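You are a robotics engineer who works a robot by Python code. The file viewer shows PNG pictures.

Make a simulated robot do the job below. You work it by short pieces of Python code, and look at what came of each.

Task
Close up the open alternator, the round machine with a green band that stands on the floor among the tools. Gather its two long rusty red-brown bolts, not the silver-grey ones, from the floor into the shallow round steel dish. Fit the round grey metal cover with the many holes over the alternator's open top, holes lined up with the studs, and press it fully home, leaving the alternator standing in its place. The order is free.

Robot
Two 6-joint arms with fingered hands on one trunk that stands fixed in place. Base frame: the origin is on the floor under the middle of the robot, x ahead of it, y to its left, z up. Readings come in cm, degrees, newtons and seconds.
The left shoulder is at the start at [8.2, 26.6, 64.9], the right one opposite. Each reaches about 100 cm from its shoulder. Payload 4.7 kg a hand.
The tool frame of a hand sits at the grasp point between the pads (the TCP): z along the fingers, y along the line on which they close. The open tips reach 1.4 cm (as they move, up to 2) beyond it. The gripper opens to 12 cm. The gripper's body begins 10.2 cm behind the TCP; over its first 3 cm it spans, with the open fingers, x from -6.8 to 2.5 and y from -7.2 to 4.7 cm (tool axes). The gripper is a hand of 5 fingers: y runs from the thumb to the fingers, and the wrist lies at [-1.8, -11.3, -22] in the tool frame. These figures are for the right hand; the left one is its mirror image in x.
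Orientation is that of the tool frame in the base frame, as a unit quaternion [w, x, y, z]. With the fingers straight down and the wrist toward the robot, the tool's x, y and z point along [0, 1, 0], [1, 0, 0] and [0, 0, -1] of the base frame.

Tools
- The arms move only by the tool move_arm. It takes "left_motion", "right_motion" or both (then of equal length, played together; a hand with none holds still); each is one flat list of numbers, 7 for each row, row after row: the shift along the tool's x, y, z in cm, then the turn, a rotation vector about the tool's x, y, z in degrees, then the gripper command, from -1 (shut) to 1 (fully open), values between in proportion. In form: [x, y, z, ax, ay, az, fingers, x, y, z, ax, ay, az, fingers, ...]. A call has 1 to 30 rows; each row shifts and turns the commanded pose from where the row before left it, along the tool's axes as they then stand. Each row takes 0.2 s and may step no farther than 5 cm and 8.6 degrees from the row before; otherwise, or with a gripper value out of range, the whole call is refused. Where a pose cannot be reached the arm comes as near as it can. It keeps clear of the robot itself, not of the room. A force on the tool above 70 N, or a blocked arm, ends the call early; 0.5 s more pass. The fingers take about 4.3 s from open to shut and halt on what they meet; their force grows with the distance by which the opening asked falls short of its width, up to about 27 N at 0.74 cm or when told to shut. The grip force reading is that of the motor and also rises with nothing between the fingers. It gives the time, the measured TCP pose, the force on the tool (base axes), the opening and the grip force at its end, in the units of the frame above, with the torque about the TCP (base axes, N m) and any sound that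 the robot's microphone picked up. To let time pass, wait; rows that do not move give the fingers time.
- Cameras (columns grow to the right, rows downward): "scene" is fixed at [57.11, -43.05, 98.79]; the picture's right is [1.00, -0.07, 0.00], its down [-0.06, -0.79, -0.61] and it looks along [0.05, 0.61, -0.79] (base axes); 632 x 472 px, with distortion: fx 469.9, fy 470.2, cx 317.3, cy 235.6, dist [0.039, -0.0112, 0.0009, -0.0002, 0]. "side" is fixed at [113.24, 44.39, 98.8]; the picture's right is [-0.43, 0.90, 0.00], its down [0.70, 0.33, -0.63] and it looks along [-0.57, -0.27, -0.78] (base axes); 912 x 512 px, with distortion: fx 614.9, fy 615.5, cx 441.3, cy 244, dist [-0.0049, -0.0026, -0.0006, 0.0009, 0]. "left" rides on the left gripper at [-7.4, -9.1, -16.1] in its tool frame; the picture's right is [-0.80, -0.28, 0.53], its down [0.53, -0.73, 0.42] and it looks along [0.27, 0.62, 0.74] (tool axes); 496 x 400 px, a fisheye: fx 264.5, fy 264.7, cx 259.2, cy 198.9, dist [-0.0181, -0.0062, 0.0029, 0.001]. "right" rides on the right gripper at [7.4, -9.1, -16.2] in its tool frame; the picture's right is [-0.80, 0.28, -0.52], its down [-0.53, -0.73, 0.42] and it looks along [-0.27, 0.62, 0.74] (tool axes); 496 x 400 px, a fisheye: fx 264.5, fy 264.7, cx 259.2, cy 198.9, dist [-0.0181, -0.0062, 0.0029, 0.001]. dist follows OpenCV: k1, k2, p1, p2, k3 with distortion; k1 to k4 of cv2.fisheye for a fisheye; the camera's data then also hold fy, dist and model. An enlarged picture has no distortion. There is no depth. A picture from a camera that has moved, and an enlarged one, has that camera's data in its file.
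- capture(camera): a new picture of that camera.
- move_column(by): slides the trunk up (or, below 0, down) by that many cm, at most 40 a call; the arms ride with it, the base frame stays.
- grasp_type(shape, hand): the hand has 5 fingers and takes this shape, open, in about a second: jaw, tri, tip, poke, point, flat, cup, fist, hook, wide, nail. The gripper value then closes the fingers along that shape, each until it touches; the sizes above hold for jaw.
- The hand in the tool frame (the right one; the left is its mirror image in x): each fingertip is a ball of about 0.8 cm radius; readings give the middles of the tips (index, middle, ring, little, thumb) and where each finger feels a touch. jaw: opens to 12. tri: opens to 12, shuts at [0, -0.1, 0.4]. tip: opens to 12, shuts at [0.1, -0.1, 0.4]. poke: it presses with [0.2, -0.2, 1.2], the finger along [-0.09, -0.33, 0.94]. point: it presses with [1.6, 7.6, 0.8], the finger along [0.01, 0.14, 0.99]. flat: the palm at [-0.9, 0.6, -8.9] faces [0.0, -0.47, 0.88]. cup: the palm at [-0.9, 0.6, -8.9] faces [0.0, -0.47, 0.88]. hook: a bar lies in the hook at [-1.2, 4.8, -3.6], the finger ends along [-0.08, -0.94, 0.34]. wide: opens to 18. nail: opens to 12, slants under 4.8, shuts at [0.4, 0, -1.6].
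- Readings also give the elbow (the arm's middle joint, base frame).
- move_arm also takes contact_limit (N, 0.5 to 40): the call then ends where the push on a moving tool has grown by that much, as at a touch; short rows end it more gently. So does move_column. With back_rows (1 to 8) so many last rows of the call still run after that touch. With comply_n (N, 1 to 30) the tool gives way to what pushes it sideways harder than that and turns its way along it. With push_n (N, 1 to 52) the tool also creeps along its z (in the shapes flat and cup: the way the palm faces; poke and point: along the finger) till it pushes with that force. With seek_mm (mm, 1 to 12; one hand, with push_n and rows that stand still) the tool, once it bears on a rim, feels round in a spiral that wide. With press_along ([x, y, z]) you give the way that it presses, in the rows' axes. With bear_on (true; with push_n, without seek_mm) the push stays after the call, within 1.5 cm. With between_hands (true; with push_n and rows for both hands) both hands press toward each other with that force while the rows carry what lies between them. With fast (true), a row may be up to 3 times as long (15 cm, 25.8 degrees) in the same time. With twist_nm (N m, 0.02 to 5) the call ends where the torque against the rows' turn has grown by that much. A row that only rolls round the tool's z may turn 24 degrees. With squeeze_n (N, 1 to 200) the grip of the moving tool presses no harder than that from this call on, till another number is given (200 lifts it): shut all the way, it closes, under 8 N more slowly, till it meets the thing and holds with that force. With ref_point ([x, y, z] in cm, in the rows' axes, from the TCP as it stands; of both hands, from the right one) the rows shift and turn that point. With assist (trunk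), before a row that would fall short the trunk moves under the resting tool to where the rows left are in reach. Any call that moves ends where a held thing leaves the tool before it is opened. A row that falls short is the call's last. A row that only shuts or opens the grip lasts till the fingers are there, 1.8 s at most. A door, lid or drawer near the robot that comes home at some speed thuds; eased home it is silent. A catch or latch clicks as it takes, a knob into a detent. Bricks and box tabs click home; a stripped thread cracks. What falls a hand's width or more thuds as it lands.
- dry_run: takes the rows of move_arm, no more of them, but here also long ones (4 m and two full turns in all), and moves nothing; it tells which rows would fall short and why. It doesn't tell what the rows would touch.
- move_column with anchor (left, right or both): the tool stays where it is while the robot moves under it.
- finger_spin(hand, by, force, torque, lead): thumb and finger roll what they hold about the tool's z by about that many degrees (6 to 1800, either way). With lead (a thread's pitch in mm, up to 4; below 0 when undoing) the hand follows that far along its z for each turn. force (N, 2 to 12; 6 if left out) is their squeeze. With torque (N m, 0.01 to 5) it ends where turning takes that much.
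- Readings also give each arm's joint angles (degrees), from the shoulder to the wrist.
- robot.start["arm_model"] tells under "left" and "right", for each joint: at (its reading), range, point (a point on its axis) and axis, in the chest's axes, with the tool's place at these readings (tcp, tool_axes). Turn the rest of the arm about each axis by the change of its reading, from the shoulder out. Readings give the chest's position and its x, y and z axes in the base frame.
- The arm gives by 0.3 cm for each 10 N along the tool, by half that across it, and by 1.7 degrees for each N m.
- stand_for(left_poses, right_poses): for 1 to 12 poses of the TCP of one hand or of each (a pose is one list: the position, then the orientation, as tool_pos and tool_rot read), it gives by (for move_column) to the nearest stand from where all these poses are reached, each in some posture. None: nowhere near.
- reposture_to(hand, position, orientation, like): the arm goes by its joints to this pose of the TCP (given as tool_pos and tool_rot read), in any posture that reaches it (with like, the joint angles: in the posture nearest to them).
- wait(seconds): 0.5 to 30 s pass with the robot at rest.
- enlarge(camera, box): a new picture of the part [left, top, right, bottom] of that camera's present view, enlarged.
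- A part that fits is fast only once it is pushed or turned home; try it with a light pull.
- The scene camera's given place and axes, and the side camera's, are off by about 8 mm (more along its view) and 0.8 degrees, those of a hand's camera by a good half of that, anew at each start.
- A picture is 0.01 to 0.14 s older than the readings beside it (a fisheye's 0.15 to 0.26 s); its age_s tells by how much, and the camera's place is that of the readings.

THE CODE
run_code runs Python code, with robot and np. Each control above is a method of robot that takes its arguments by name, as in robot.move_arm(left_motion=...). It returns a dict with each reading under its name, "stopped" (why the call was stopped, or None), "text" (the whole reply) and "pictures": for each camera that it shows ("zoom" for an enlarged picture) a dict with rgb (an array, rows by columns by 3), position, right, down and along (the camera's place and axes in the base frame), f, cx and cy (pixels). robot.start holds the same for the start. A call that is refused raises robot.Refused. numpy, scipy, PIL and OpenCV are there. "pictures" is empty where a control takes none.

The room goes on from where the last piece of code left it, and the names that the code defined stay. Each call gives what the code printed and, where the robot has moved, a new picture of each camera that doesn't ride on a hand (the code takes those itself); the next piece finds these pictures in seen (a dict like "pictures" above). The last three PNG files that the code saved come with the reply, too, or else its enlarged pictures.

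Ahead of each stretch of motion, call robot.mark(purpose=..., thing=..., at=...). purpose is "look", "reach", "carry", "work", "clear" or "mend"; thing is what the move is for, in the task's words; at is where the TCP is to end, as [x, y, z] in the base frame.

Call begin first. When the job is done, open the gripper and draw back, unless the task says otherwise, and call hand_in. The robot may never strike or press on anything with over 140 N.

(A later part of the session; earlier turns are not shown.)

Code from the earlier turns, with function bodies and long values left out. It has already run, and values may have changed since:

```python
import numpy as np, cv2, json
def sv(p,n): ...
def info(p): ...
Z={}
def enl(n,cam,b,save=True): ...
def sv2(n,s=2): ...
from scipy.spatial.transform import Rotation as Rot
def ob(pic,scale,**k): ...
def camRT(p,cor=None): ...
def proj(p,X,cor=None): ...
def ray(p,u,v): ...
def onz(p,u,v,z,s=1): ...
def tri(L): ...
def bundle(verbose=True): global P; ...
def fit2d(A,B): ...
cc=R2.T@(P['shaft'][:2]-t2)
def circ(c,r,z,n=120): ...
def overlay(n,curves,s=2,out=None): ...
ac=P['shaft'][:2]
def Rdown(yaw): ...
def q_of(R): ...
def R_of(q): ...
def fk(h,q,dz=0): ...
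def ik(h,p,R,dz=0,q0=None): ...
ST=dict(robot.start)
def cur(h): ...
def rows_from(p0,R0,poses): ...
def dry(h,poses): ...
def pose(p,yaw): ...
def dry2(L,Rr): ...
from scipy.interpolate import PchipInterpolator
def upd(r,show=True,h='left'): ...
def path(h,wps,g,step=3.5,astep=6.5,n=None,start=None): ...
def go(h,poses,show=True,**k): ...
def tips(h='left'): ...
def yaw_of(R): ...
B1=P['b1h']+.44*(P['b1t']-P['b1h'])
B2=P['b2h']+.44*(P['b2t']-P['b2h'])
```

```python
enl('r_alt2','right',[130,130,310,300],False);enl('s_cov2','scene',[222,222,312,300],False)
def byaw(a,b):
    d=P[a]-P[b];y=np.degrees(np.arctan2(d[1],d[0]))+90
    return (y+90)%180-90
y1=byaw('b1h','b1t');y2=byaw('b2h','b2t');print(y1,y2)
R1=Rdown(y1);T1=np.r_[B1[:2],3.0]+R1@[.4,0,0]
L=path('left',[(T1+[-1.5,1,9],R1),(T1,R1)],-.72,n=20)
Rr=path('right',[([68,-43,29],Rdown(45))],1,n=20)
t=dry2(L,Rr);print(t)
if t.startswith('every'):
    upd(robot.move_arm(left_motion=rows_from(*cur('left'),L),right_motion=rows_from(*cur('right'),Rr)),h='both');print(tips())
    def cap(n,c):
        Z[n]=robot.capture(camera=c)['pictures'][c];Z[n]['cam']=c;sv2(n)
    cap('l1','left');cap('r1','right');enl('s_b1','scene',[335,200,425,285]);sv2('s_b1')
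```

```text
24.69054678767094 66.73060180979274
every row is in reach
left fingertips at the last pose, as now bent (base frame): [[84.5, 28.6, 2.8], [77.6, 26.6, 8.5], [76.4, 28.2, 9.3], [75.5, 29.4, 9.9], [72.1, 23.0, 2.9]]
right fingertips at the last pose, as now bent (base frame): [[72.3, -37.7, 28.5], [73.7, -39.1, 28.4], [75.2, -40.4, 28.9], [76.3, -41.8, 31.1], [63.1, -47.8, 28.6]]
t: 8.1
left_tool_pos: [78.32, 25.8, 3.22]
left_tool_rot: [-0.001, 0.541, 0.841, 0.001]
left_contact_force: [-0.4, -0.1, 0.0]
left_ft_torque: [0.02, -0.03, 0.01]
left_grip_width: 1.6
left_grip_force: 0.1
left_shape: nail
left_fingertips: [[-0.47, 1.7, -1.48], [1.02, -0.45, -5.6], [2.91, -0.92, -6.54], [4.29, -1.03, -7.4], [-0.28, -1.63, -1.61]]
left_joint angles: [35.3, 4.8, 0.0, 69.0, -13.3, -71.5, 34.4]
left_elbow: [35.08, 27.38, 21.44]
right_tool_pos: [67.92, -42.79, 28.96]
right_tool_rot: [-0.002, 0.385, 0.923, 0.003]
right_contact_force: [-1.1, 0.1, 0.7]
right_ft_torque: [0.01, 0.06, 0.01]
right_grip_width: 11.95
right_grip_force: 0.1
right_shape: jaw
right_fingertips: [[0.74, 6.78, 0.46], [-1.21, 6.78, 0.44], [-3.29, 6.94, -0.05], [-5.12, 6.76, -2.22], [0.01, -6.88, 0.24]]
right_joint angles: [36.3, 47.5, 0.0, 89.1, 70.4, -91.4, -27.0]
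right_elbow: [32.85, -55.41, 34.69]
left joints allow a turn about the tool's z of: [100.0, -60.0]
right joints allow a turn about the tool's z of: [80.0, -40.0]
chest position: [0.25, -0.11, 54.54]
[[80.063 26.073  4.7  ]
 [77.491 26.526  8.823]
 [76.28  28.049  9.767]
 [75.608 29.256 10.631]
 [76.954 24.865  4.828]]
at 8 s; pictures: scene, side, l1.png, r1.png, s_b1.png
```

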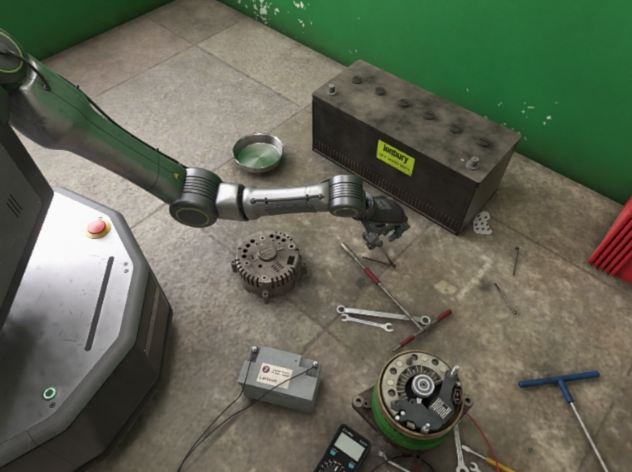

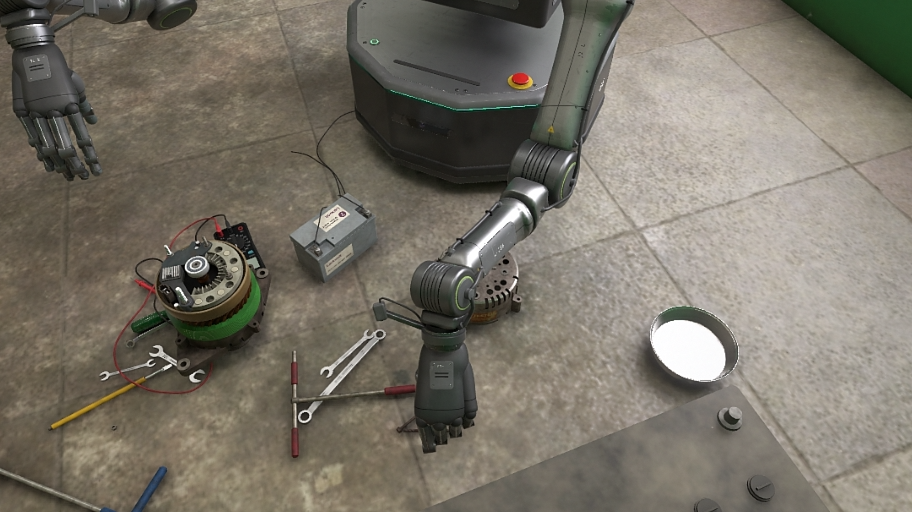

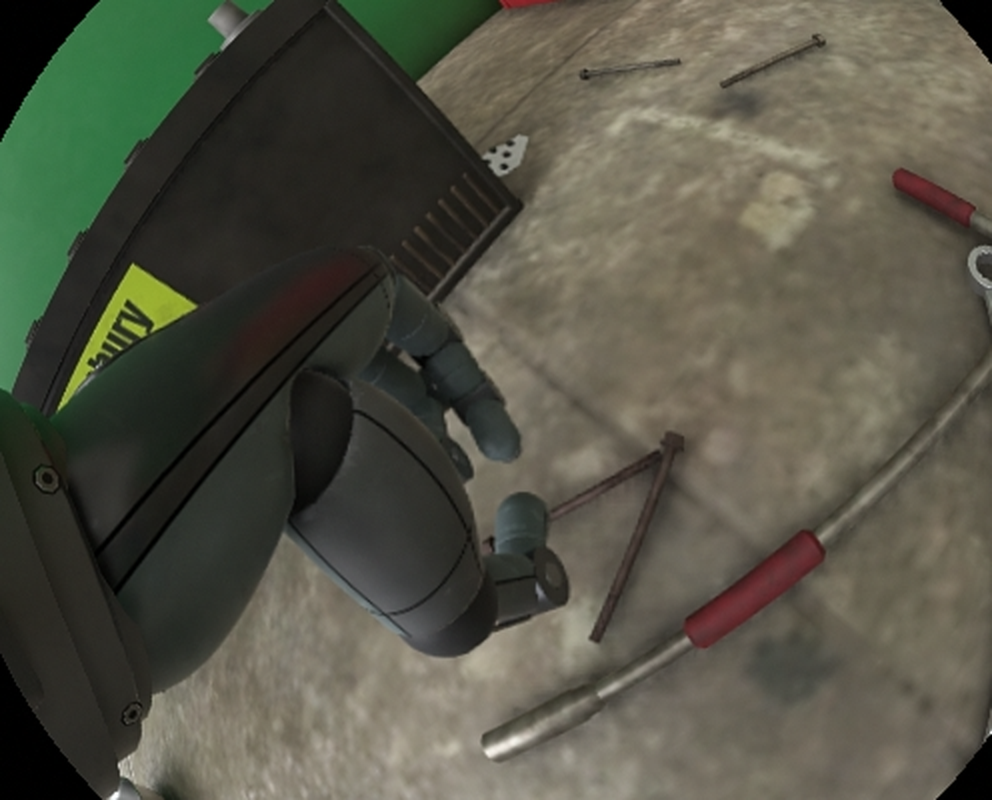

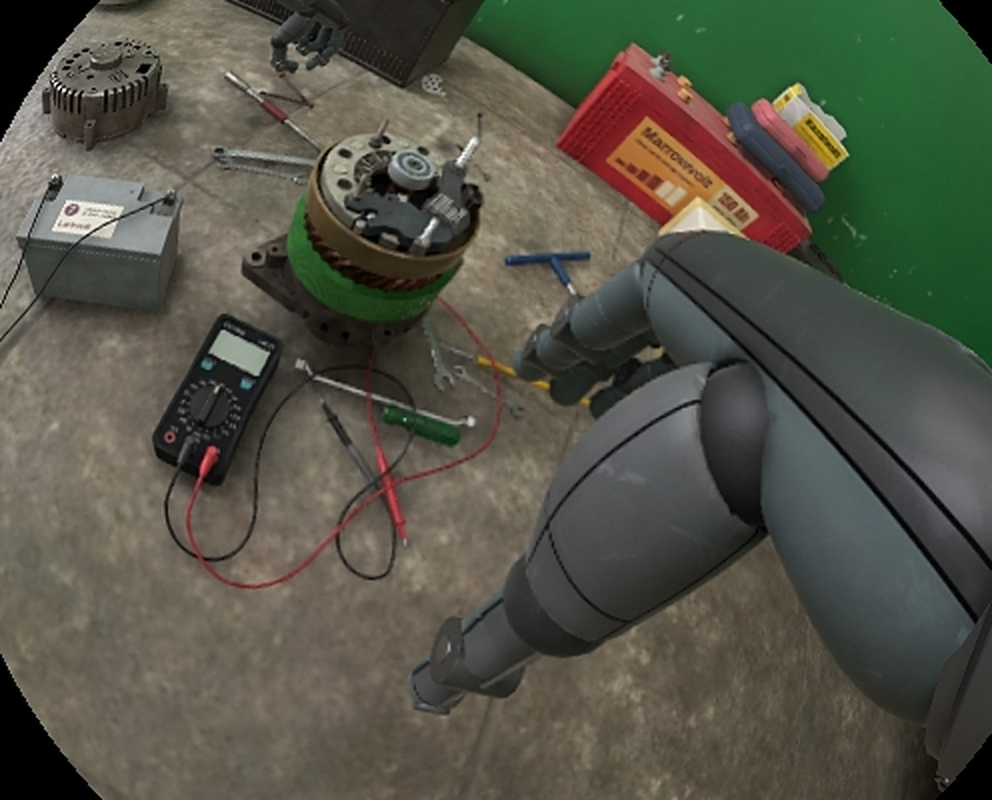

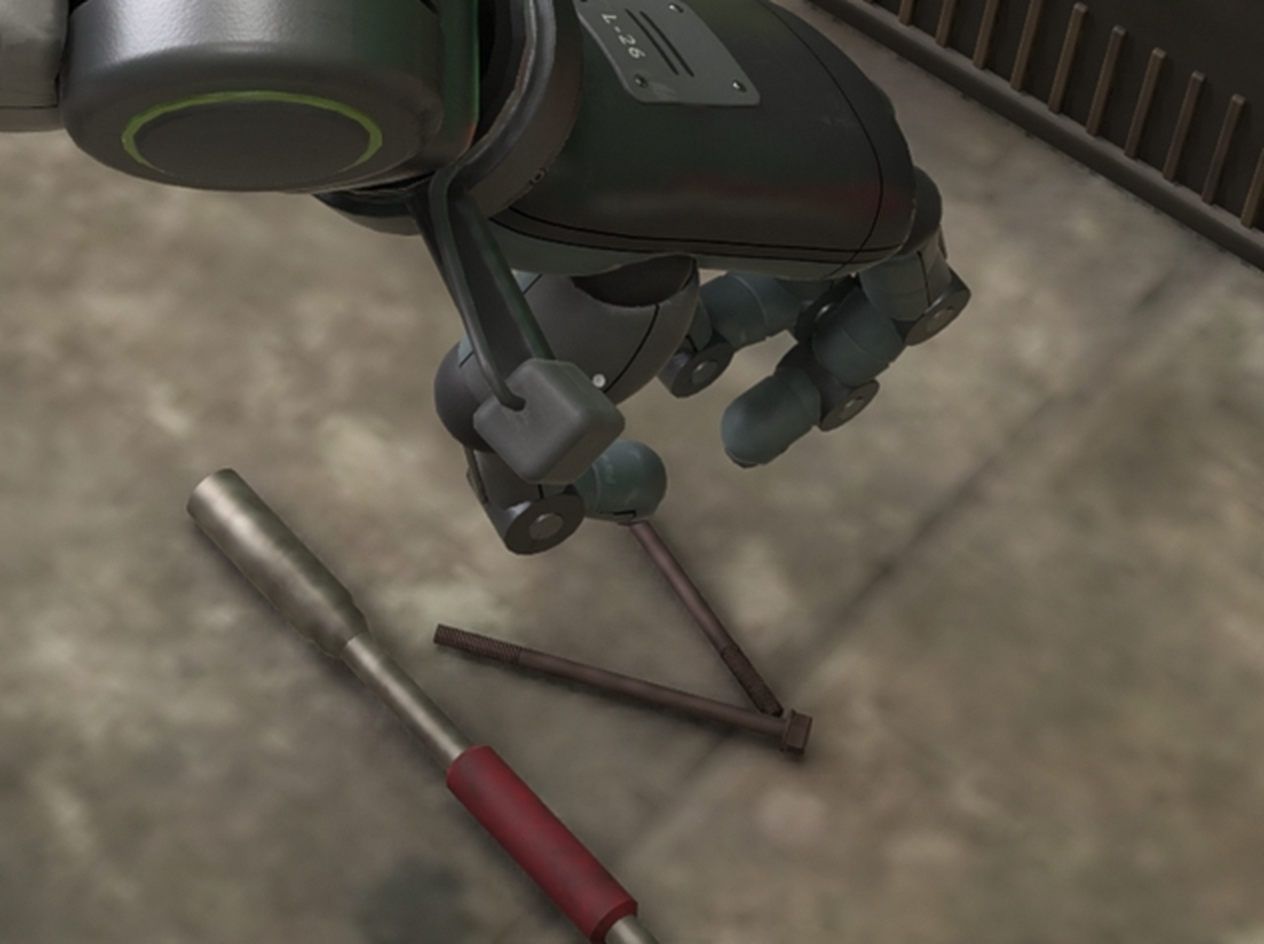

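```python
enl('l_b1','left',[225,195,360,330]);enl('r_alt3','right',[115,50,250,180])
tp=tips()[[0,4]]
overlay('l_b1',[np.array([P[k] for k in ['b1h','b1t','b2h','b2t']]),tp])
sv2('r_alt3');sv2('r_alt2')
print(proj('s_b1',tp)*2+.5, proj('l_b1',tp)*2+.5)
for n in ['r_alt2','r_alt3']: print({k:(proj(n,P[k])*2+.5).round().tolist() for k in ['shaft','sA','sB','sC','sD','d1','d2','d3','d4','e1','E1','e2']})
```

```text
[[750.6   429.166]
 [620.77  475.09 ]] [[191.105 174.369]
 [255.396 431.931]]
{'shaft': [583.0, 444.0], 'sA': [629.0, 200.0], 'sB': [806.0, 595.0], 'sC': [602.0, 657.0], 'sD': [386.0, 362.0], 'd1': [408.0, 623.0], 'd2': [324.0, 473.0], 'd3': [384.0, 316.0], 'd4': [502.0, 282.0], 'e1': [255.0, 855.0], 'E1': [166.0, 891.0], 'e2': [170.0, 419.0]}
{'shaft': [733.0, 386.0], 'sA': [924.0, 307.0], 'sB': [807.0, 578.0], 'sC': [584.0, 414.0], 'sD': [634.0, 219.0], 'd1': [495.0, 381.0], 'd2': [542.0, 298.0], 'd3': [693.0, 309.0], 'd4': [809.0, 381.0], 'e1': [291.0, 636.0], 'E1': [222.0, 653.0], 'e2': [543.0, 449.0]}
at 8 s; pictures: l_b1_o.png, r_alt3.png, r_alt2.png
```

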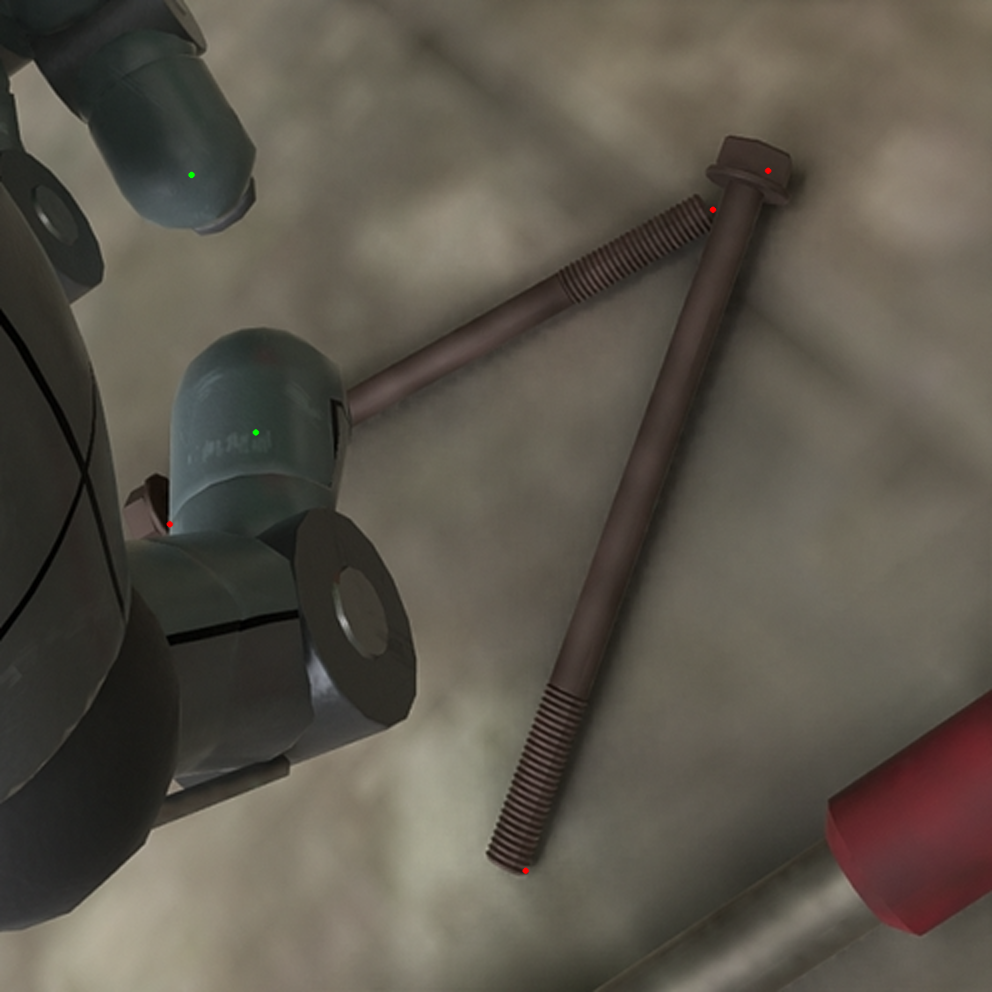

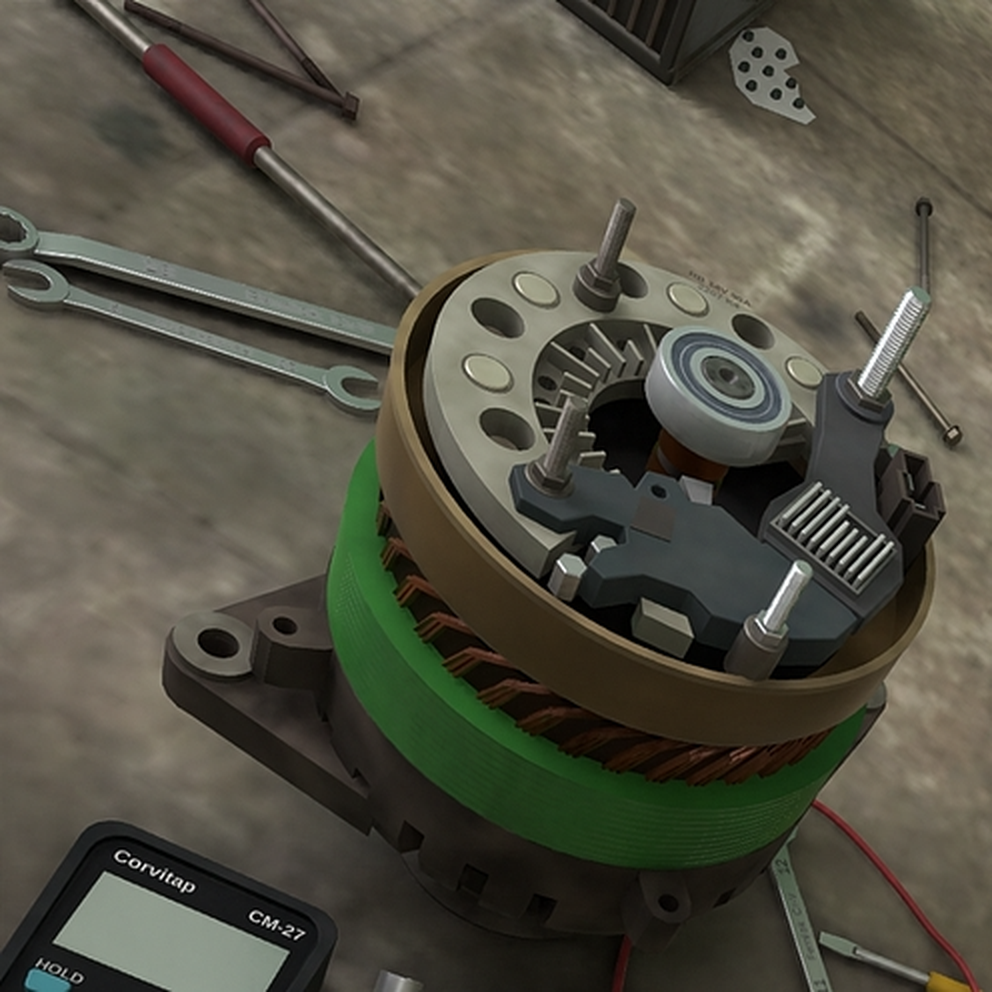

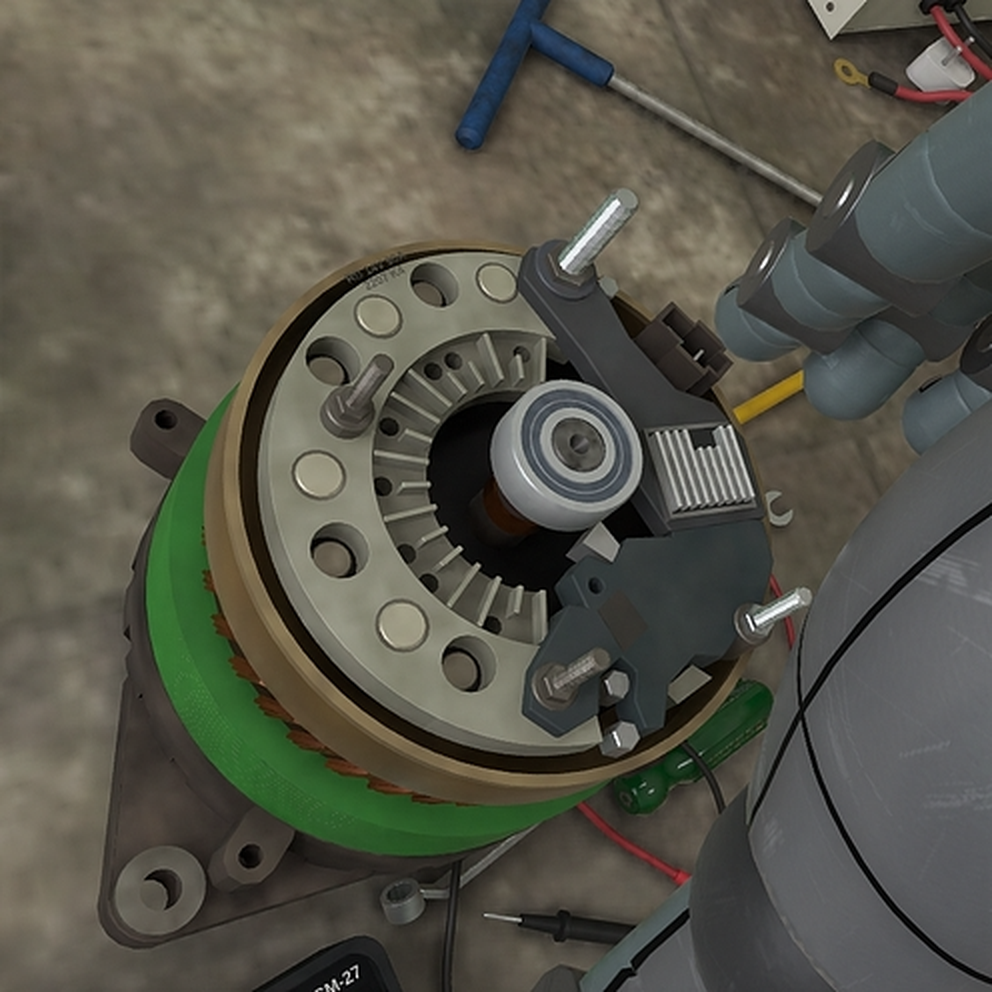

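```python
ob('l_b1',2,b1t=(705,211),b2h=(753,168),b2t=(510,860))
ob('r_alt3',2,shaft=(727,375),sA=(920,294),sB=(802,567),sC=(576,402),sD=(626,204),d1=(487,372),d2=(536,289),d3=(688,298),d4=(805,372),e1=(285,625),E1=(217,642),b2h=(350,105),g1h=(952,435),g1t=(860,315),e4=(668,902))
ob('s_alt',1,e4=(325,440))
ob('r_alt2',2,shaft=(577,443),sA=(625,199),sB=(803,596),sC=(598,658),sD=(382,363),d1=(402,625),d2=(319,475),d3=(378,316),d4=(498,282),e1=(250,856),E1=(161,890),e2=(165,420))
bundle()
print(tips()[[0,4]], proj('s_b1',tp)*2+.5, proj('l_b1',tp)*2+.5)
for k,uv,z in [('b1t',(705,211),.3),('b2h',(753,168),.55),('b2t',(510,860),.28)]: print(k,onz('l_b1',*uv,z,2))
```

```text
{'scene': array([ 0.3 , -0.54,  0.04, -0.86, -0.56, -0.83]), 'side': array([-0.07, -0.07,  0.11, -0.11,  0.01,  0.36]), 'left': array([-0.34,  0.62, -0.21, -0.22,  0.01,  0.61]), 'right': array([ 0.23,  0.19,  0.8 , -0.16, -0.07,  0.52])}
rms 0.4153379183158354
('b1t', 's_bolts') [0.1 1.7]
('dish', 's_dish') [0.3 2. ]
('b2h', 'r_alt3') [1.3 0.7]
E1 [ 67.01 -13.84   7.6 ]
E2 [ 87.92 -14.76   7.62]
b1h [76.72 29.34  0.5 ]
b1t [80.21 21.67  0.3 ]
b2h [80.55 20.94  0.56]
b2t [72.82 24.28  0.28]
c1 [58.02 20.77  3.74]
c2 [50.11 30.21  3.72]
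c3 [40.64 22.29  3.69]
d1 [ 71.75 -14.49  18.72]
d2 [ 73.94 -11.26  18.72]
d3 [ 78.48 -10.51  18.72]
d4 [ 81.39 -12.62  18.72]
dish [46.02 61.54  0.64]
e1 [ 68.16 -15.13   9.95]
e2 [77.58 -7.21 10.  ]
e4 [ 76.08 -24.59   9.97]
g1h [106.36   6.76   0.52]
g1t [104.13  14.78   0.23]
g2t [109.34  16.94   0.27]
h1 [43.77 21.3   7.29]
h2 [43.96 22.94  7.31]
h3 [44.6  24.44  7.29]
h4 [45.67 25.69  7.28]
h5 [47.66 18.34  7.32]
h6 [50.28 26.98  7.29]
h7 [51.82 26.47  7.3 ]
h8 [53.17 25.52  7.29]
post [67.44 64.73 22.7 ]
ring1 [66.05  9.48  0.93]
ring2 [85.18  5.68  0.9 ]
sA [ 82.55 -13.95  22.82]
sB [ 76.15 -22.45  21.42]
sC [ 72.04 -18.12  21.41]
sD [ 75.63 -11.03  21.4 ]
shaft [ 76.84 -15.9   20.92]
speck [69.49 62.9  20.52]
wA [55.05 23.48  7.52]
wB [48.64 14.96  7.48]
wC [44.51 19.26  7.51]
wD [48.04 26.35  7.49]
[[80.063 26.073  4.7  ]
 [76.954 24.865  4.828]] [[764.98  442.404]
 [635.33  488.758]] [[212.923 147.249]
 [279.584 398.567]]
b1t [80.193 21.643  0.3  ]
b2h [80.563 20.943  0.55 ]
b2t [72.82  24.296  0.28 ]
at 8 s; pictures: none, as the robot has not moved
```

```python
B1=P['b1h']+.45*(P['b1t']-P['b1h']);B2=P['b2h']+.44*(P['b2t']-P['b2h'])
mid=np.array(ST['left_fingertips'])[[0,4]].mean(0)
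T=np.r_[B1[:2],1.35]-R1@mid
p,R=cur('left')
go('left',[(p+(T-p)*f,R1,-.72) for f in (.25,.6,.85,1)])
upd(robot.move_arm(left_motion=[0,0,0,0,0,0,-.72]*4,push_n=3));print(tips()[[0,4]])
enl('l_b1','left',[215,185,350,320]);sv2('l_b1');enl('s_b1','scene',[345,215,425,285]);sv2('s_b1')
```

```text
t: 9.2
left_tool_pos: [78.12, 26.25, -0.28]
left_tool_rot: [-0.001, 0.541, 0.841, 0.001]
left_contact_force: [-0.3, -0.1, 0.0]
left_ft_torque: [0.0, -0.02, 0.03]
left_grip_width: 1.6
left_grip_force: 0.1
left_shape: nail
left_fingertips: [[-0.47, 1.7, -1.48], [1.02, -0.45, -5.6], [2.91, -0.92, -6.54], [4.29, -1.03, -7.4], [-0.28, -1.63, -1.61]]
left_joint angles: [34.4, 4.7, 0.0, 64.5, -13.9, -66.3, 35.6]
left_elbow: [34.67, 27.27, 21.25]
left joints allow a turn about the tool's z of: [90.0, -60.0]
chest position: [0.25, -0.11, 54.54]
t: 10.6
left_tool_pos: [78.18, 26.27, -0.63]
left_tool_rot: [-0.001, 0.541, 0.841, 0.001]
left_contact_force: [0.4, 1.0, 2.4]
left_mean force: [0.28, 0.14, 0.22]
left_ft_torque: [-0.02, -0.02, 0.0]
left_grip_width: 1.63
left_grip_force: 0.0
left_shape: nail
left_fingertips: [[-0.47, 1.7, -1.48], [1.02, -0.45, -5.6], [2.91, -0.92, -6.54], [4.29, -1.03, -7.4], [-0.28, -1.63, -1.61]]
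left_touch: [[-0.73, 1.23, -0.66], -, -, -, [0.12, -1.09, -0.67]]
left_joint angles: [34.4, 4.6, 0.0, 63.8, -14.1, -65.5, 35.9]
left_elbow: [34.51, 27.25, 20.78]
left joints allow a turn about the tool's z of: [90.0, -60.0]
chest position: [0.24, -0.11, 54.54]
[[79.923 26.543  0.85 ]
 [76.814 25.335  0.978]]
at 11 s; pictures: scene, side, l_b1.png, s_b1.png
```

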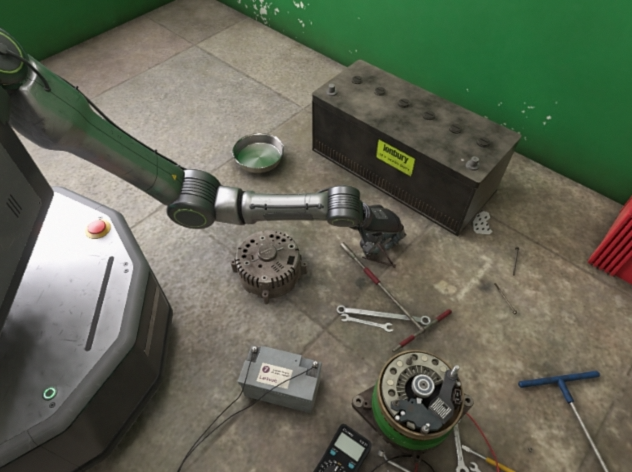

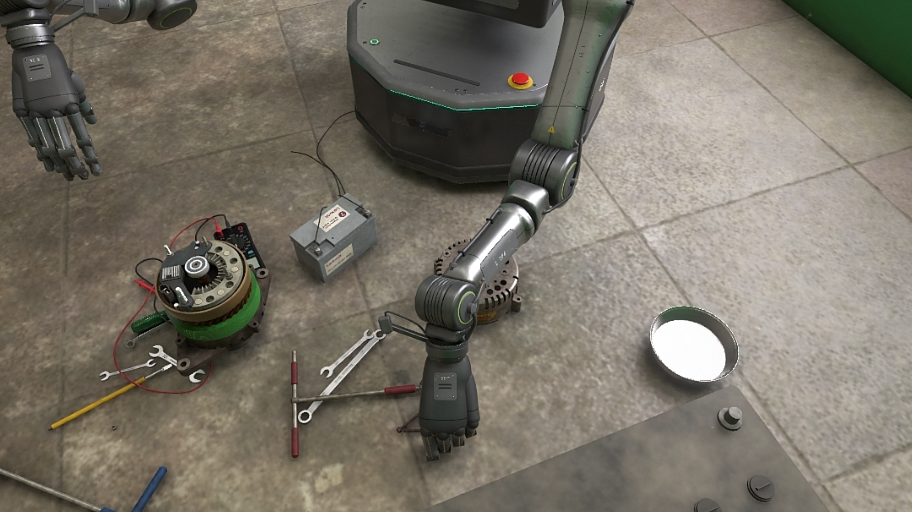

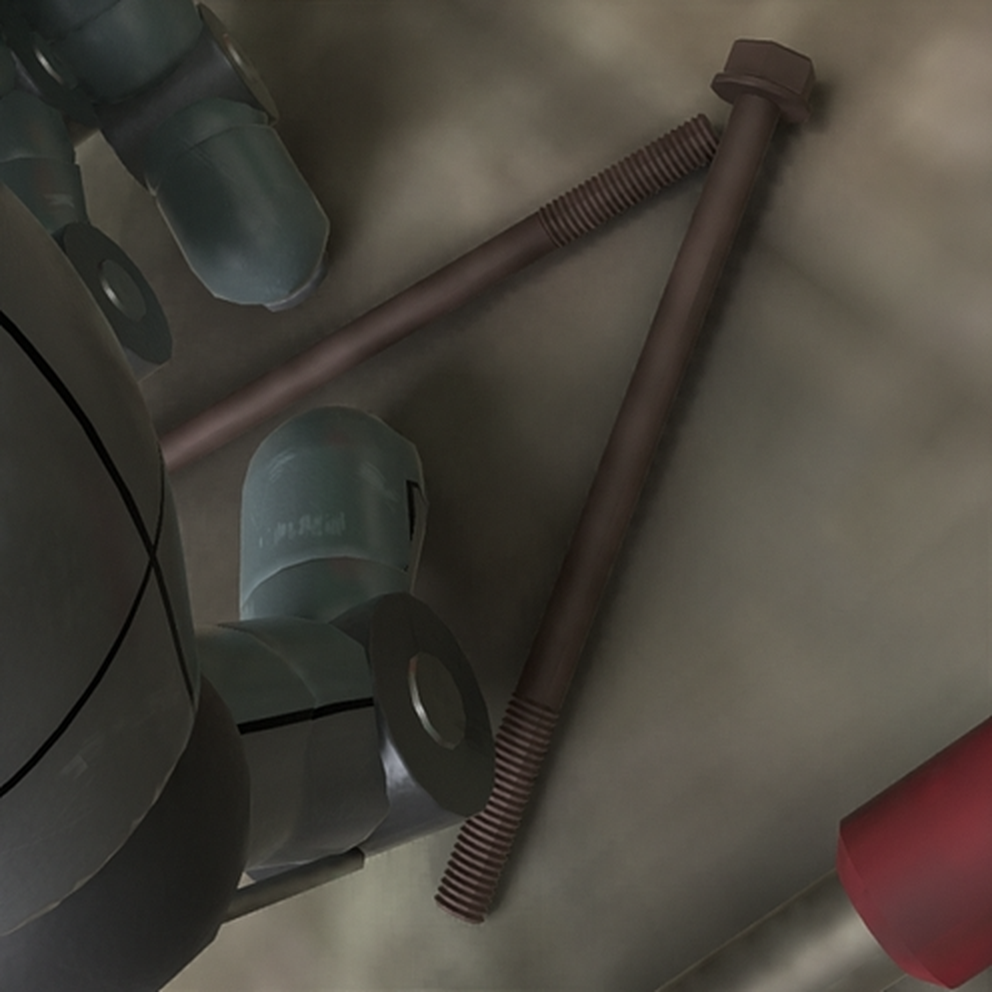

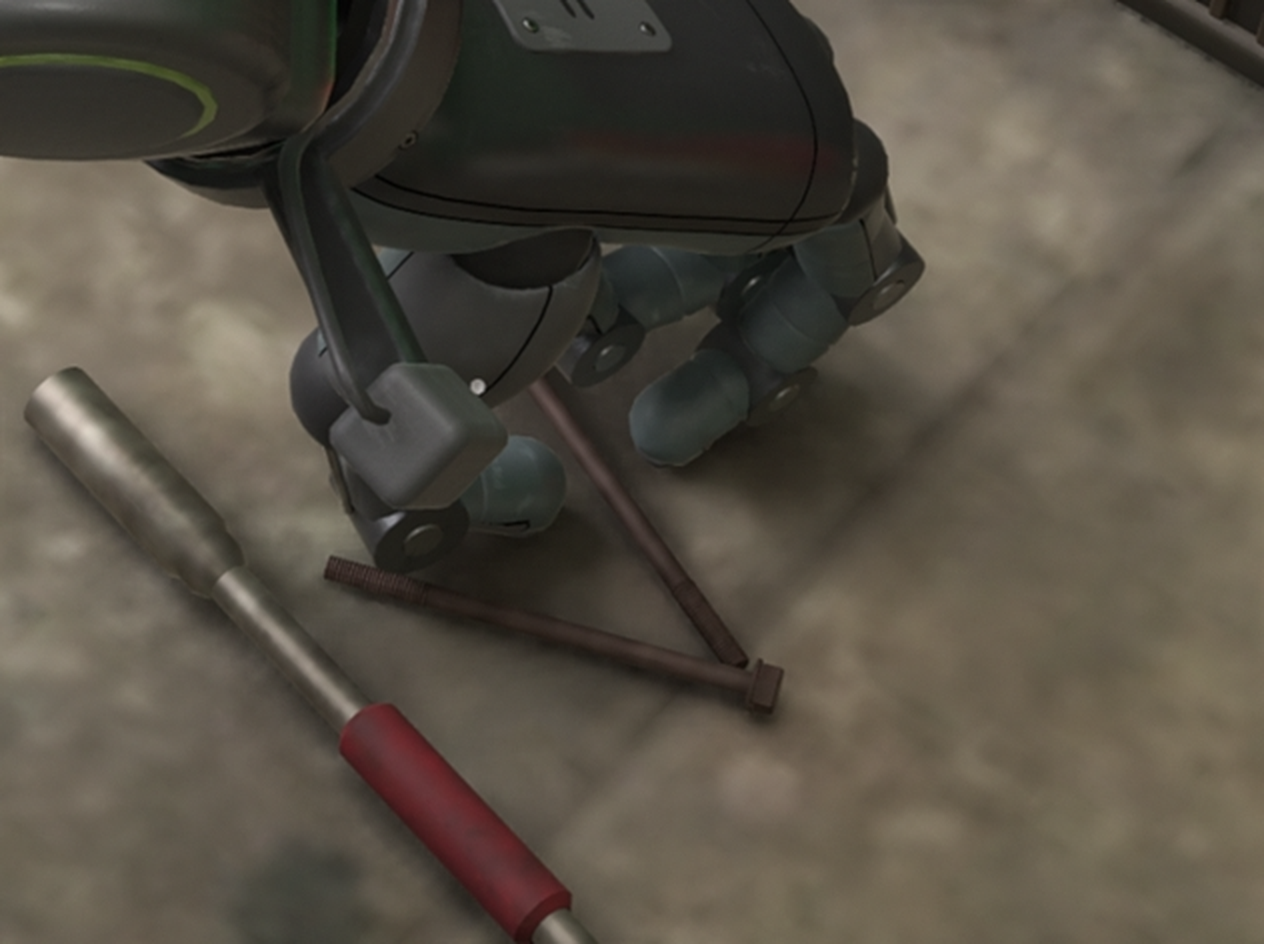

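```python
upd(robot.move_arm(left_motion=[0,0,0,0,0,0,-1]*3,push_n=3,squeeze_n=5))
if ST['left_grip_force']>2:
    robot.mark(purpose='carry',thing='first rusty red-brown bolt',at=[46.1,61.4,0.3])
    upd(robot.move_arm(left_motion=[0,0,-.8,0,0,0,-1]*4))
enl('l_b1','left',[215,185,350,320]);sv2('l_b1');enl('s_b1','scene',[345,205,425,275])
```

```text
t: 12.4
left_tool_pos: [78.17, 26.34, -0.63]
left_tool_rot: [-0.001, 0.541, 0.841, 0.001]
left_contact_force: [1.1, 0.0, 2.3]
left_mean force: [1.11, 0.28, 2.82]
left_ft_torque: [-0.02, 0.02, -0.01]
left_grip_width: 0.0
left_grip_force: 4.8
left_shape: nail
left_fingertips: [[-0.43, 0.69, -1.48], [0.97, -0.46, -6.41], [2.87, -0.86, -7.2], [4.27, -0.84, -7.94], [-0.24, -0.95, -1.77]]
left_touch: [[-0.39, 0.06, -1.12], -, -, -, [-0.23, -0.15, -1.17]]
left_joint angles: [34.4, 4.6, 0.0, 63.8, -14.1, -65.5, 35.9]
left_elbow: [34.37, 27.31, 21.27]
left joints allow a turn about the tool's z of: [90.0, -60.0]
chest position: [0.23, -0.12, 54.54]
t: 13.7
left_tool_pos: [78.11, 26.23, 2.4]
left_tool_rot: [-0.001, 0.541, 0.841, 0.001]
left_contact_force: [-1.0, -0.9, -0.2]
left_ft_torque: [0.01, -0.01, 0.04]
left_grip_width: 0.0
left_grip_force: 5.4
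left_shape: nail
left_fingertips: [[-0.48, 0.7, -1.59], [1.03, -0.38, -6.79], [2.96, -0.63, -7.6], [4.42, -0.76, -8.19], [-0.24, -0.95, -1.77]]
left_touch: [[-0.35, 0.07, -0.99], -, -, -, [-0.28, -0.14, -0.92]]
left_joint angles: [34.7, 4.9, 0.0, 68.8, -13.2, -70.6, 34.4]
left_elbow: [34.91, 27.32, 21.14]
left joints allow a turn about the tool's z of: [100.0, -60.0]
chest position: [0.25, -0.11, 54.54]
at 14 s; pictures: scene, side, l_b1.png, s_b1.png
```

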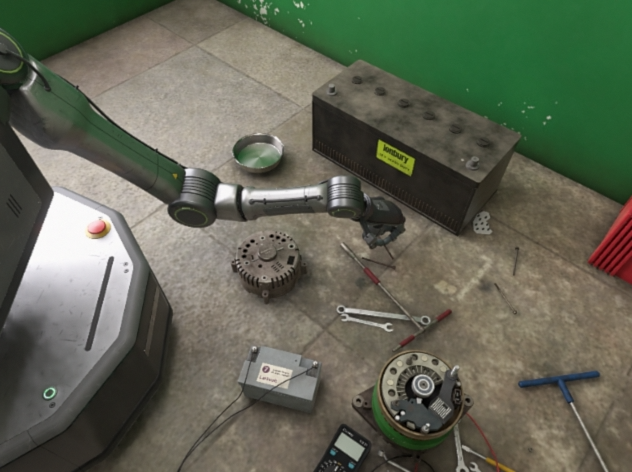

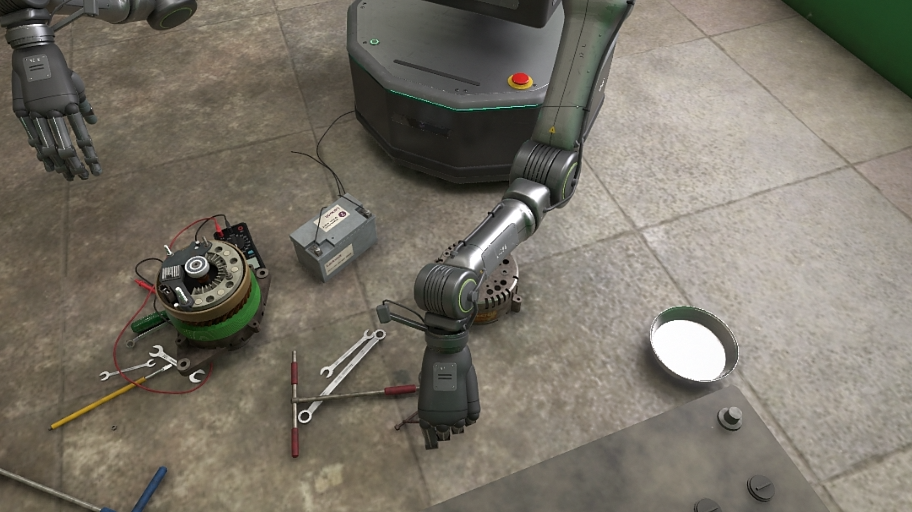

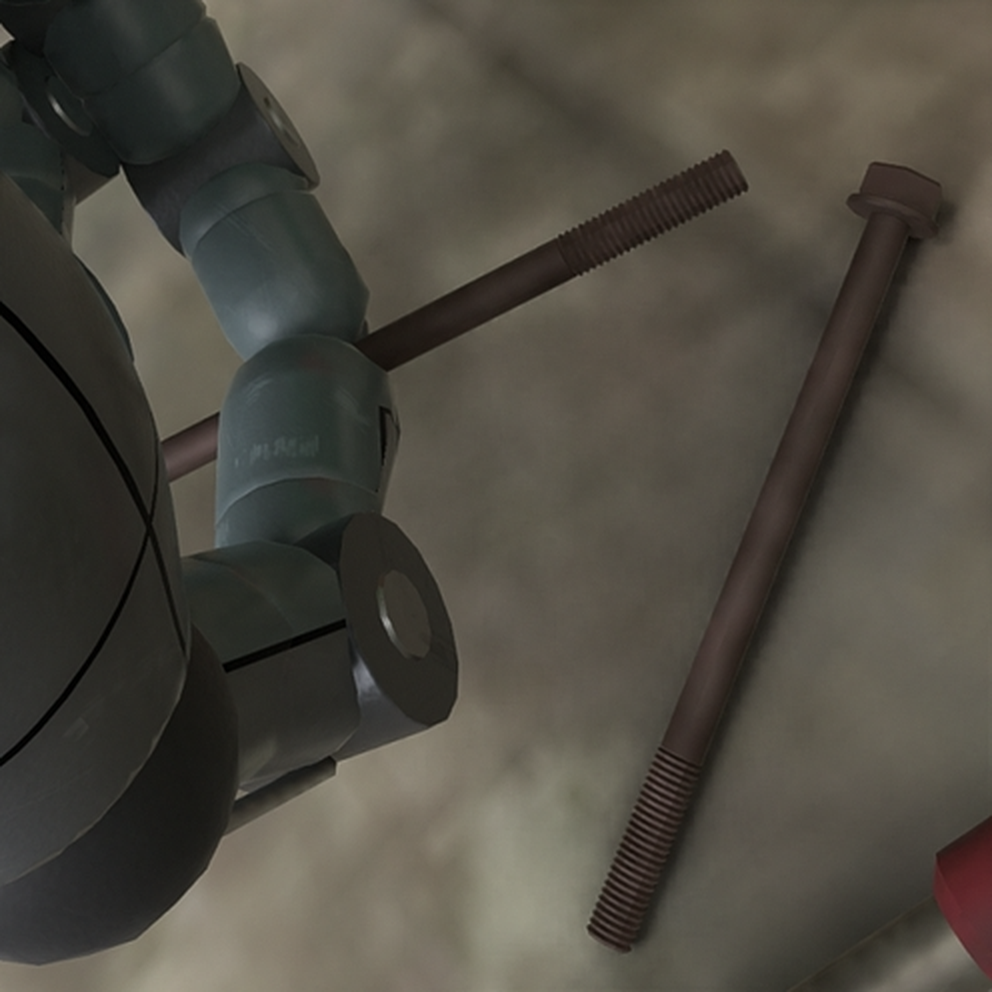

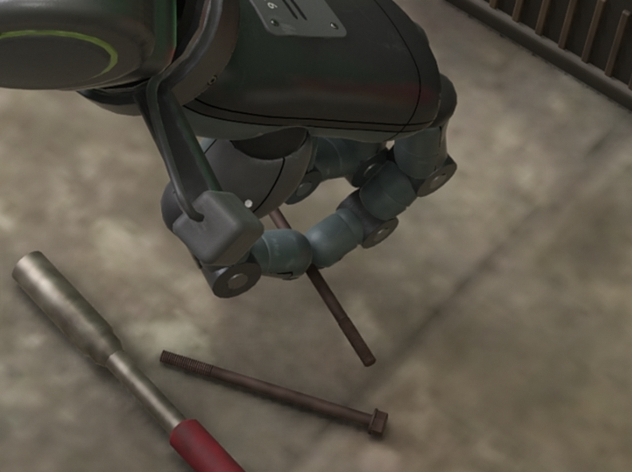

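```python
b2obs=[onz('l_b1',897,196,.55,2),onz('l_b1',612,935,.28,2)];print(b2obs)
DISH=np.array([46.1,61.5,0]);RD=Rdown(45)
TD=DISH+RD@[0,.9,0]+[0,0,1.2]
p,R=cur('left')
L=path('left',[(p+[-4,4,5],Rdown(27)),(TD+[3.5,-4,6.5],Rdown(44)),(TD+[0,0,3],RD),(TD,RD)],-1,step=3.2)
t=dry('left',L);print(len(L),t)
if t.startswith('every'):
    go('left',L)
    cap('l1','left');enl('s_d1','scene',[215,115,305,185]);enl('d_d1','side',[640,290,770,400])
```

```text
[array([80.452, 20.424,  0.55 ]), array([72.819, 24.037,  0.28 ])]
20 every row is in reach
left fingertips at the last pose, as now bent (base frame): [[47.4, 62.1, 2.5], [45.6, 62.4, 7.8], [44.0, 63.7, 8.6], [42.9, 64.5, 9.2], [46.2, 61.1, 2.7]]
t: 18.1
left_tool_pos: [46.63, 62.06, 0.93]
left_tool_rot: [0.002, 0.381, 0.925, -0.001]
left_contact_force: [-0.6, 0.0, 0.4]
left_ft_torque: [0.0, 0.0, 0.02]
left_grip_width: 0.0
left_grip_force: 5.4
left_shape: nail
left_fingertips: [[-0.48, 0.7, -1.59], [1.03, -0.38, -6.79], [2.96, -0.63, -7.6], [4.42, -0.76, -8.19], [-0.24, -0.95, -1.77]]
left_touch: [[-0.26, 0.08, -1.01], -, -, -, [-0.3, -0.2, -0.99]]
left_joint angles: [-8.1, 45.4, 0.0, 103.6, 14.7, -69.9, 57.7]
left_elbow: [4.6, 57.36, 24.3]
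left joints allow a turn about the tool's z of: [170.0, -70.0]
chest position: [0.22, -0.04, 54.5]
at 18 s; pictures: scene, side, l1.png, s_d1.png, d_d1.png
```

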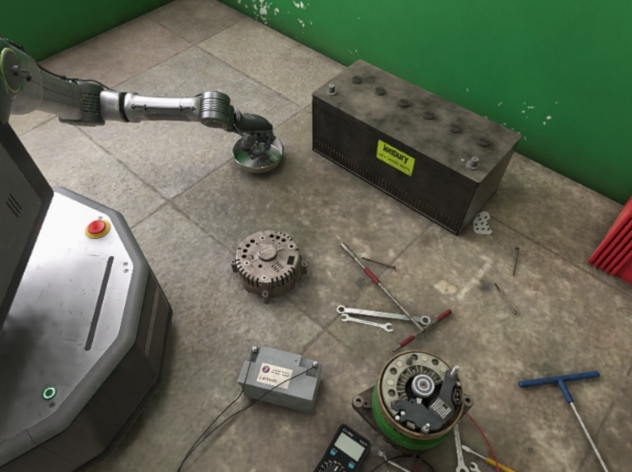

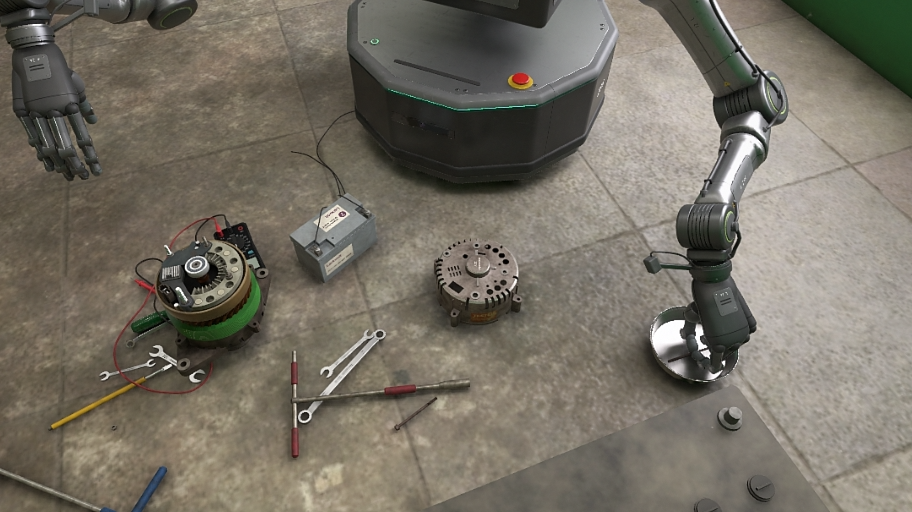

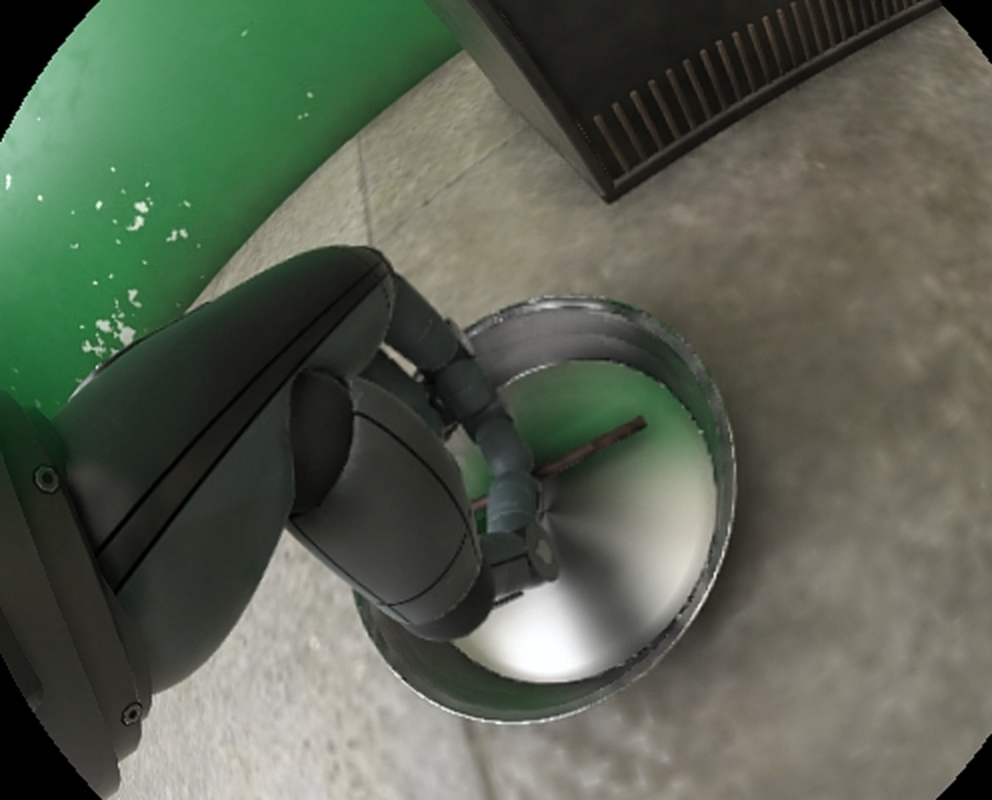

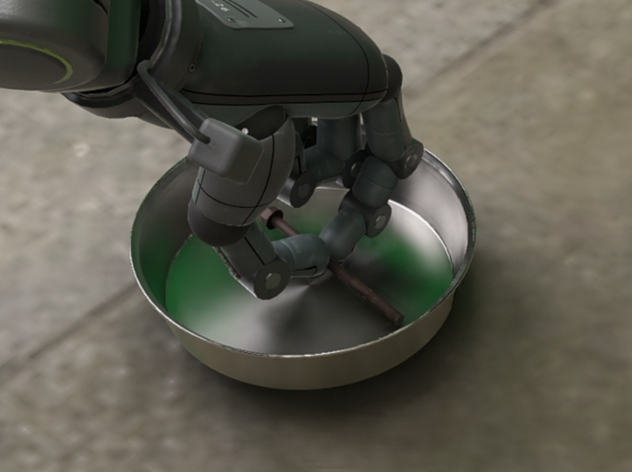

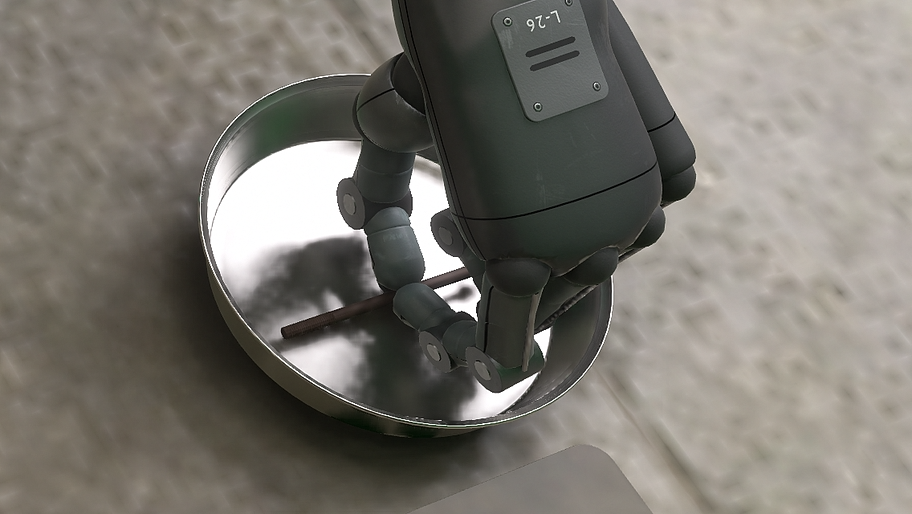

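```python
upd(robot.move_arm(left_motion=[0,0,.45,0,0,0,-1, 0,0,.4,0,0,0,-1, 0,0,.25,0,0,0,-1, 0,0,.15,0,0,0,-1],contact_limit=2.5))
robot.mark(purpose='clear',thing='first rusty red-brown bolt',at=[46.6,62.1,5.0])
upd(robot.move_arm(left_motion=[0,0,0,0,0,0,-.72]))
enl('s_d1','scene',[215,115,305,185]);enl('bolts2','side',[380,370,490,450]);enl('s_bolts2','scene',[330,225,410,290])
```

```text
t: 19.1
left_tool_pos: [46.44, 62.04, 0.87]
left_tool_rot: [0.002, 0.381, 0.925, -0.001]
left_contact_force: [0.2, -0.6, 0.9]
left_ft_torque: [0.03, 0.02, 0.0]
left_grip_width: 0.0
left_grip_force: 4.9
left_shape: nail
left_fingertips: [[-0.48, 0.7, -1.59], [1.03, -0.38, -6.79], [2.96, -0.63, -7.6], [4.42, -0.76, -8.19], [-0.24, -0.95, -1.77]]
left_touch: [[-0.22, 0.12, -1.03], -, -, -, [-0.32, -0.28, -1.13]]
left_joint angles: [-8.2, 45.2, 0.0, 103.3, 14.5, -69.6, 57.6]
left_elbow: [4.62, 57.26, 24.43]
left joints allow a turn about the tool's z of: [170.0, -70.0]
chest position: [0.22, -0.05, 54.49]
stopped in row 3 (left hand): the force on the tool changed by as much as was asked; the commanded pose now lies on the row's line, as far along as the tool got
t: 20.9
left_tool_pos: [46.45, 62.04, 0.86]
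left_tool_rot: [0.002, 0.381, 0.925, -0.001]
left_contact_force: [0.1, -0.3, 0.4]
left_mean force: [-0.1, -0.03, 0.63]
left_ft_torque: [-0.03, -0.03, -0.02]
left_grip_width: 1.7
left_grip_force: 0.2
left_shape: nail
left_fingertips: [[-0.38, 1.72, -1.48], [1.01, -0.34, -5.59], [2.98, -0.65, -6.8], [4.26, -0.91, -7.43], [-0.31, -1.86, -1.74]]
left_joint angles: [-8.1, 45.2, 0.0, 103.3, 14.4, -69.6, 57.6]
left_elbow: [4.72, 57.02, 24.47]
left joints allow a turn about the tool's z of: [170.0, -70.0]
chest position: [0.22, -0.05, 54.5]
at 21 s; pictures: scene, side, s_d1.png, bolts2.png, s_bolts2.png
```

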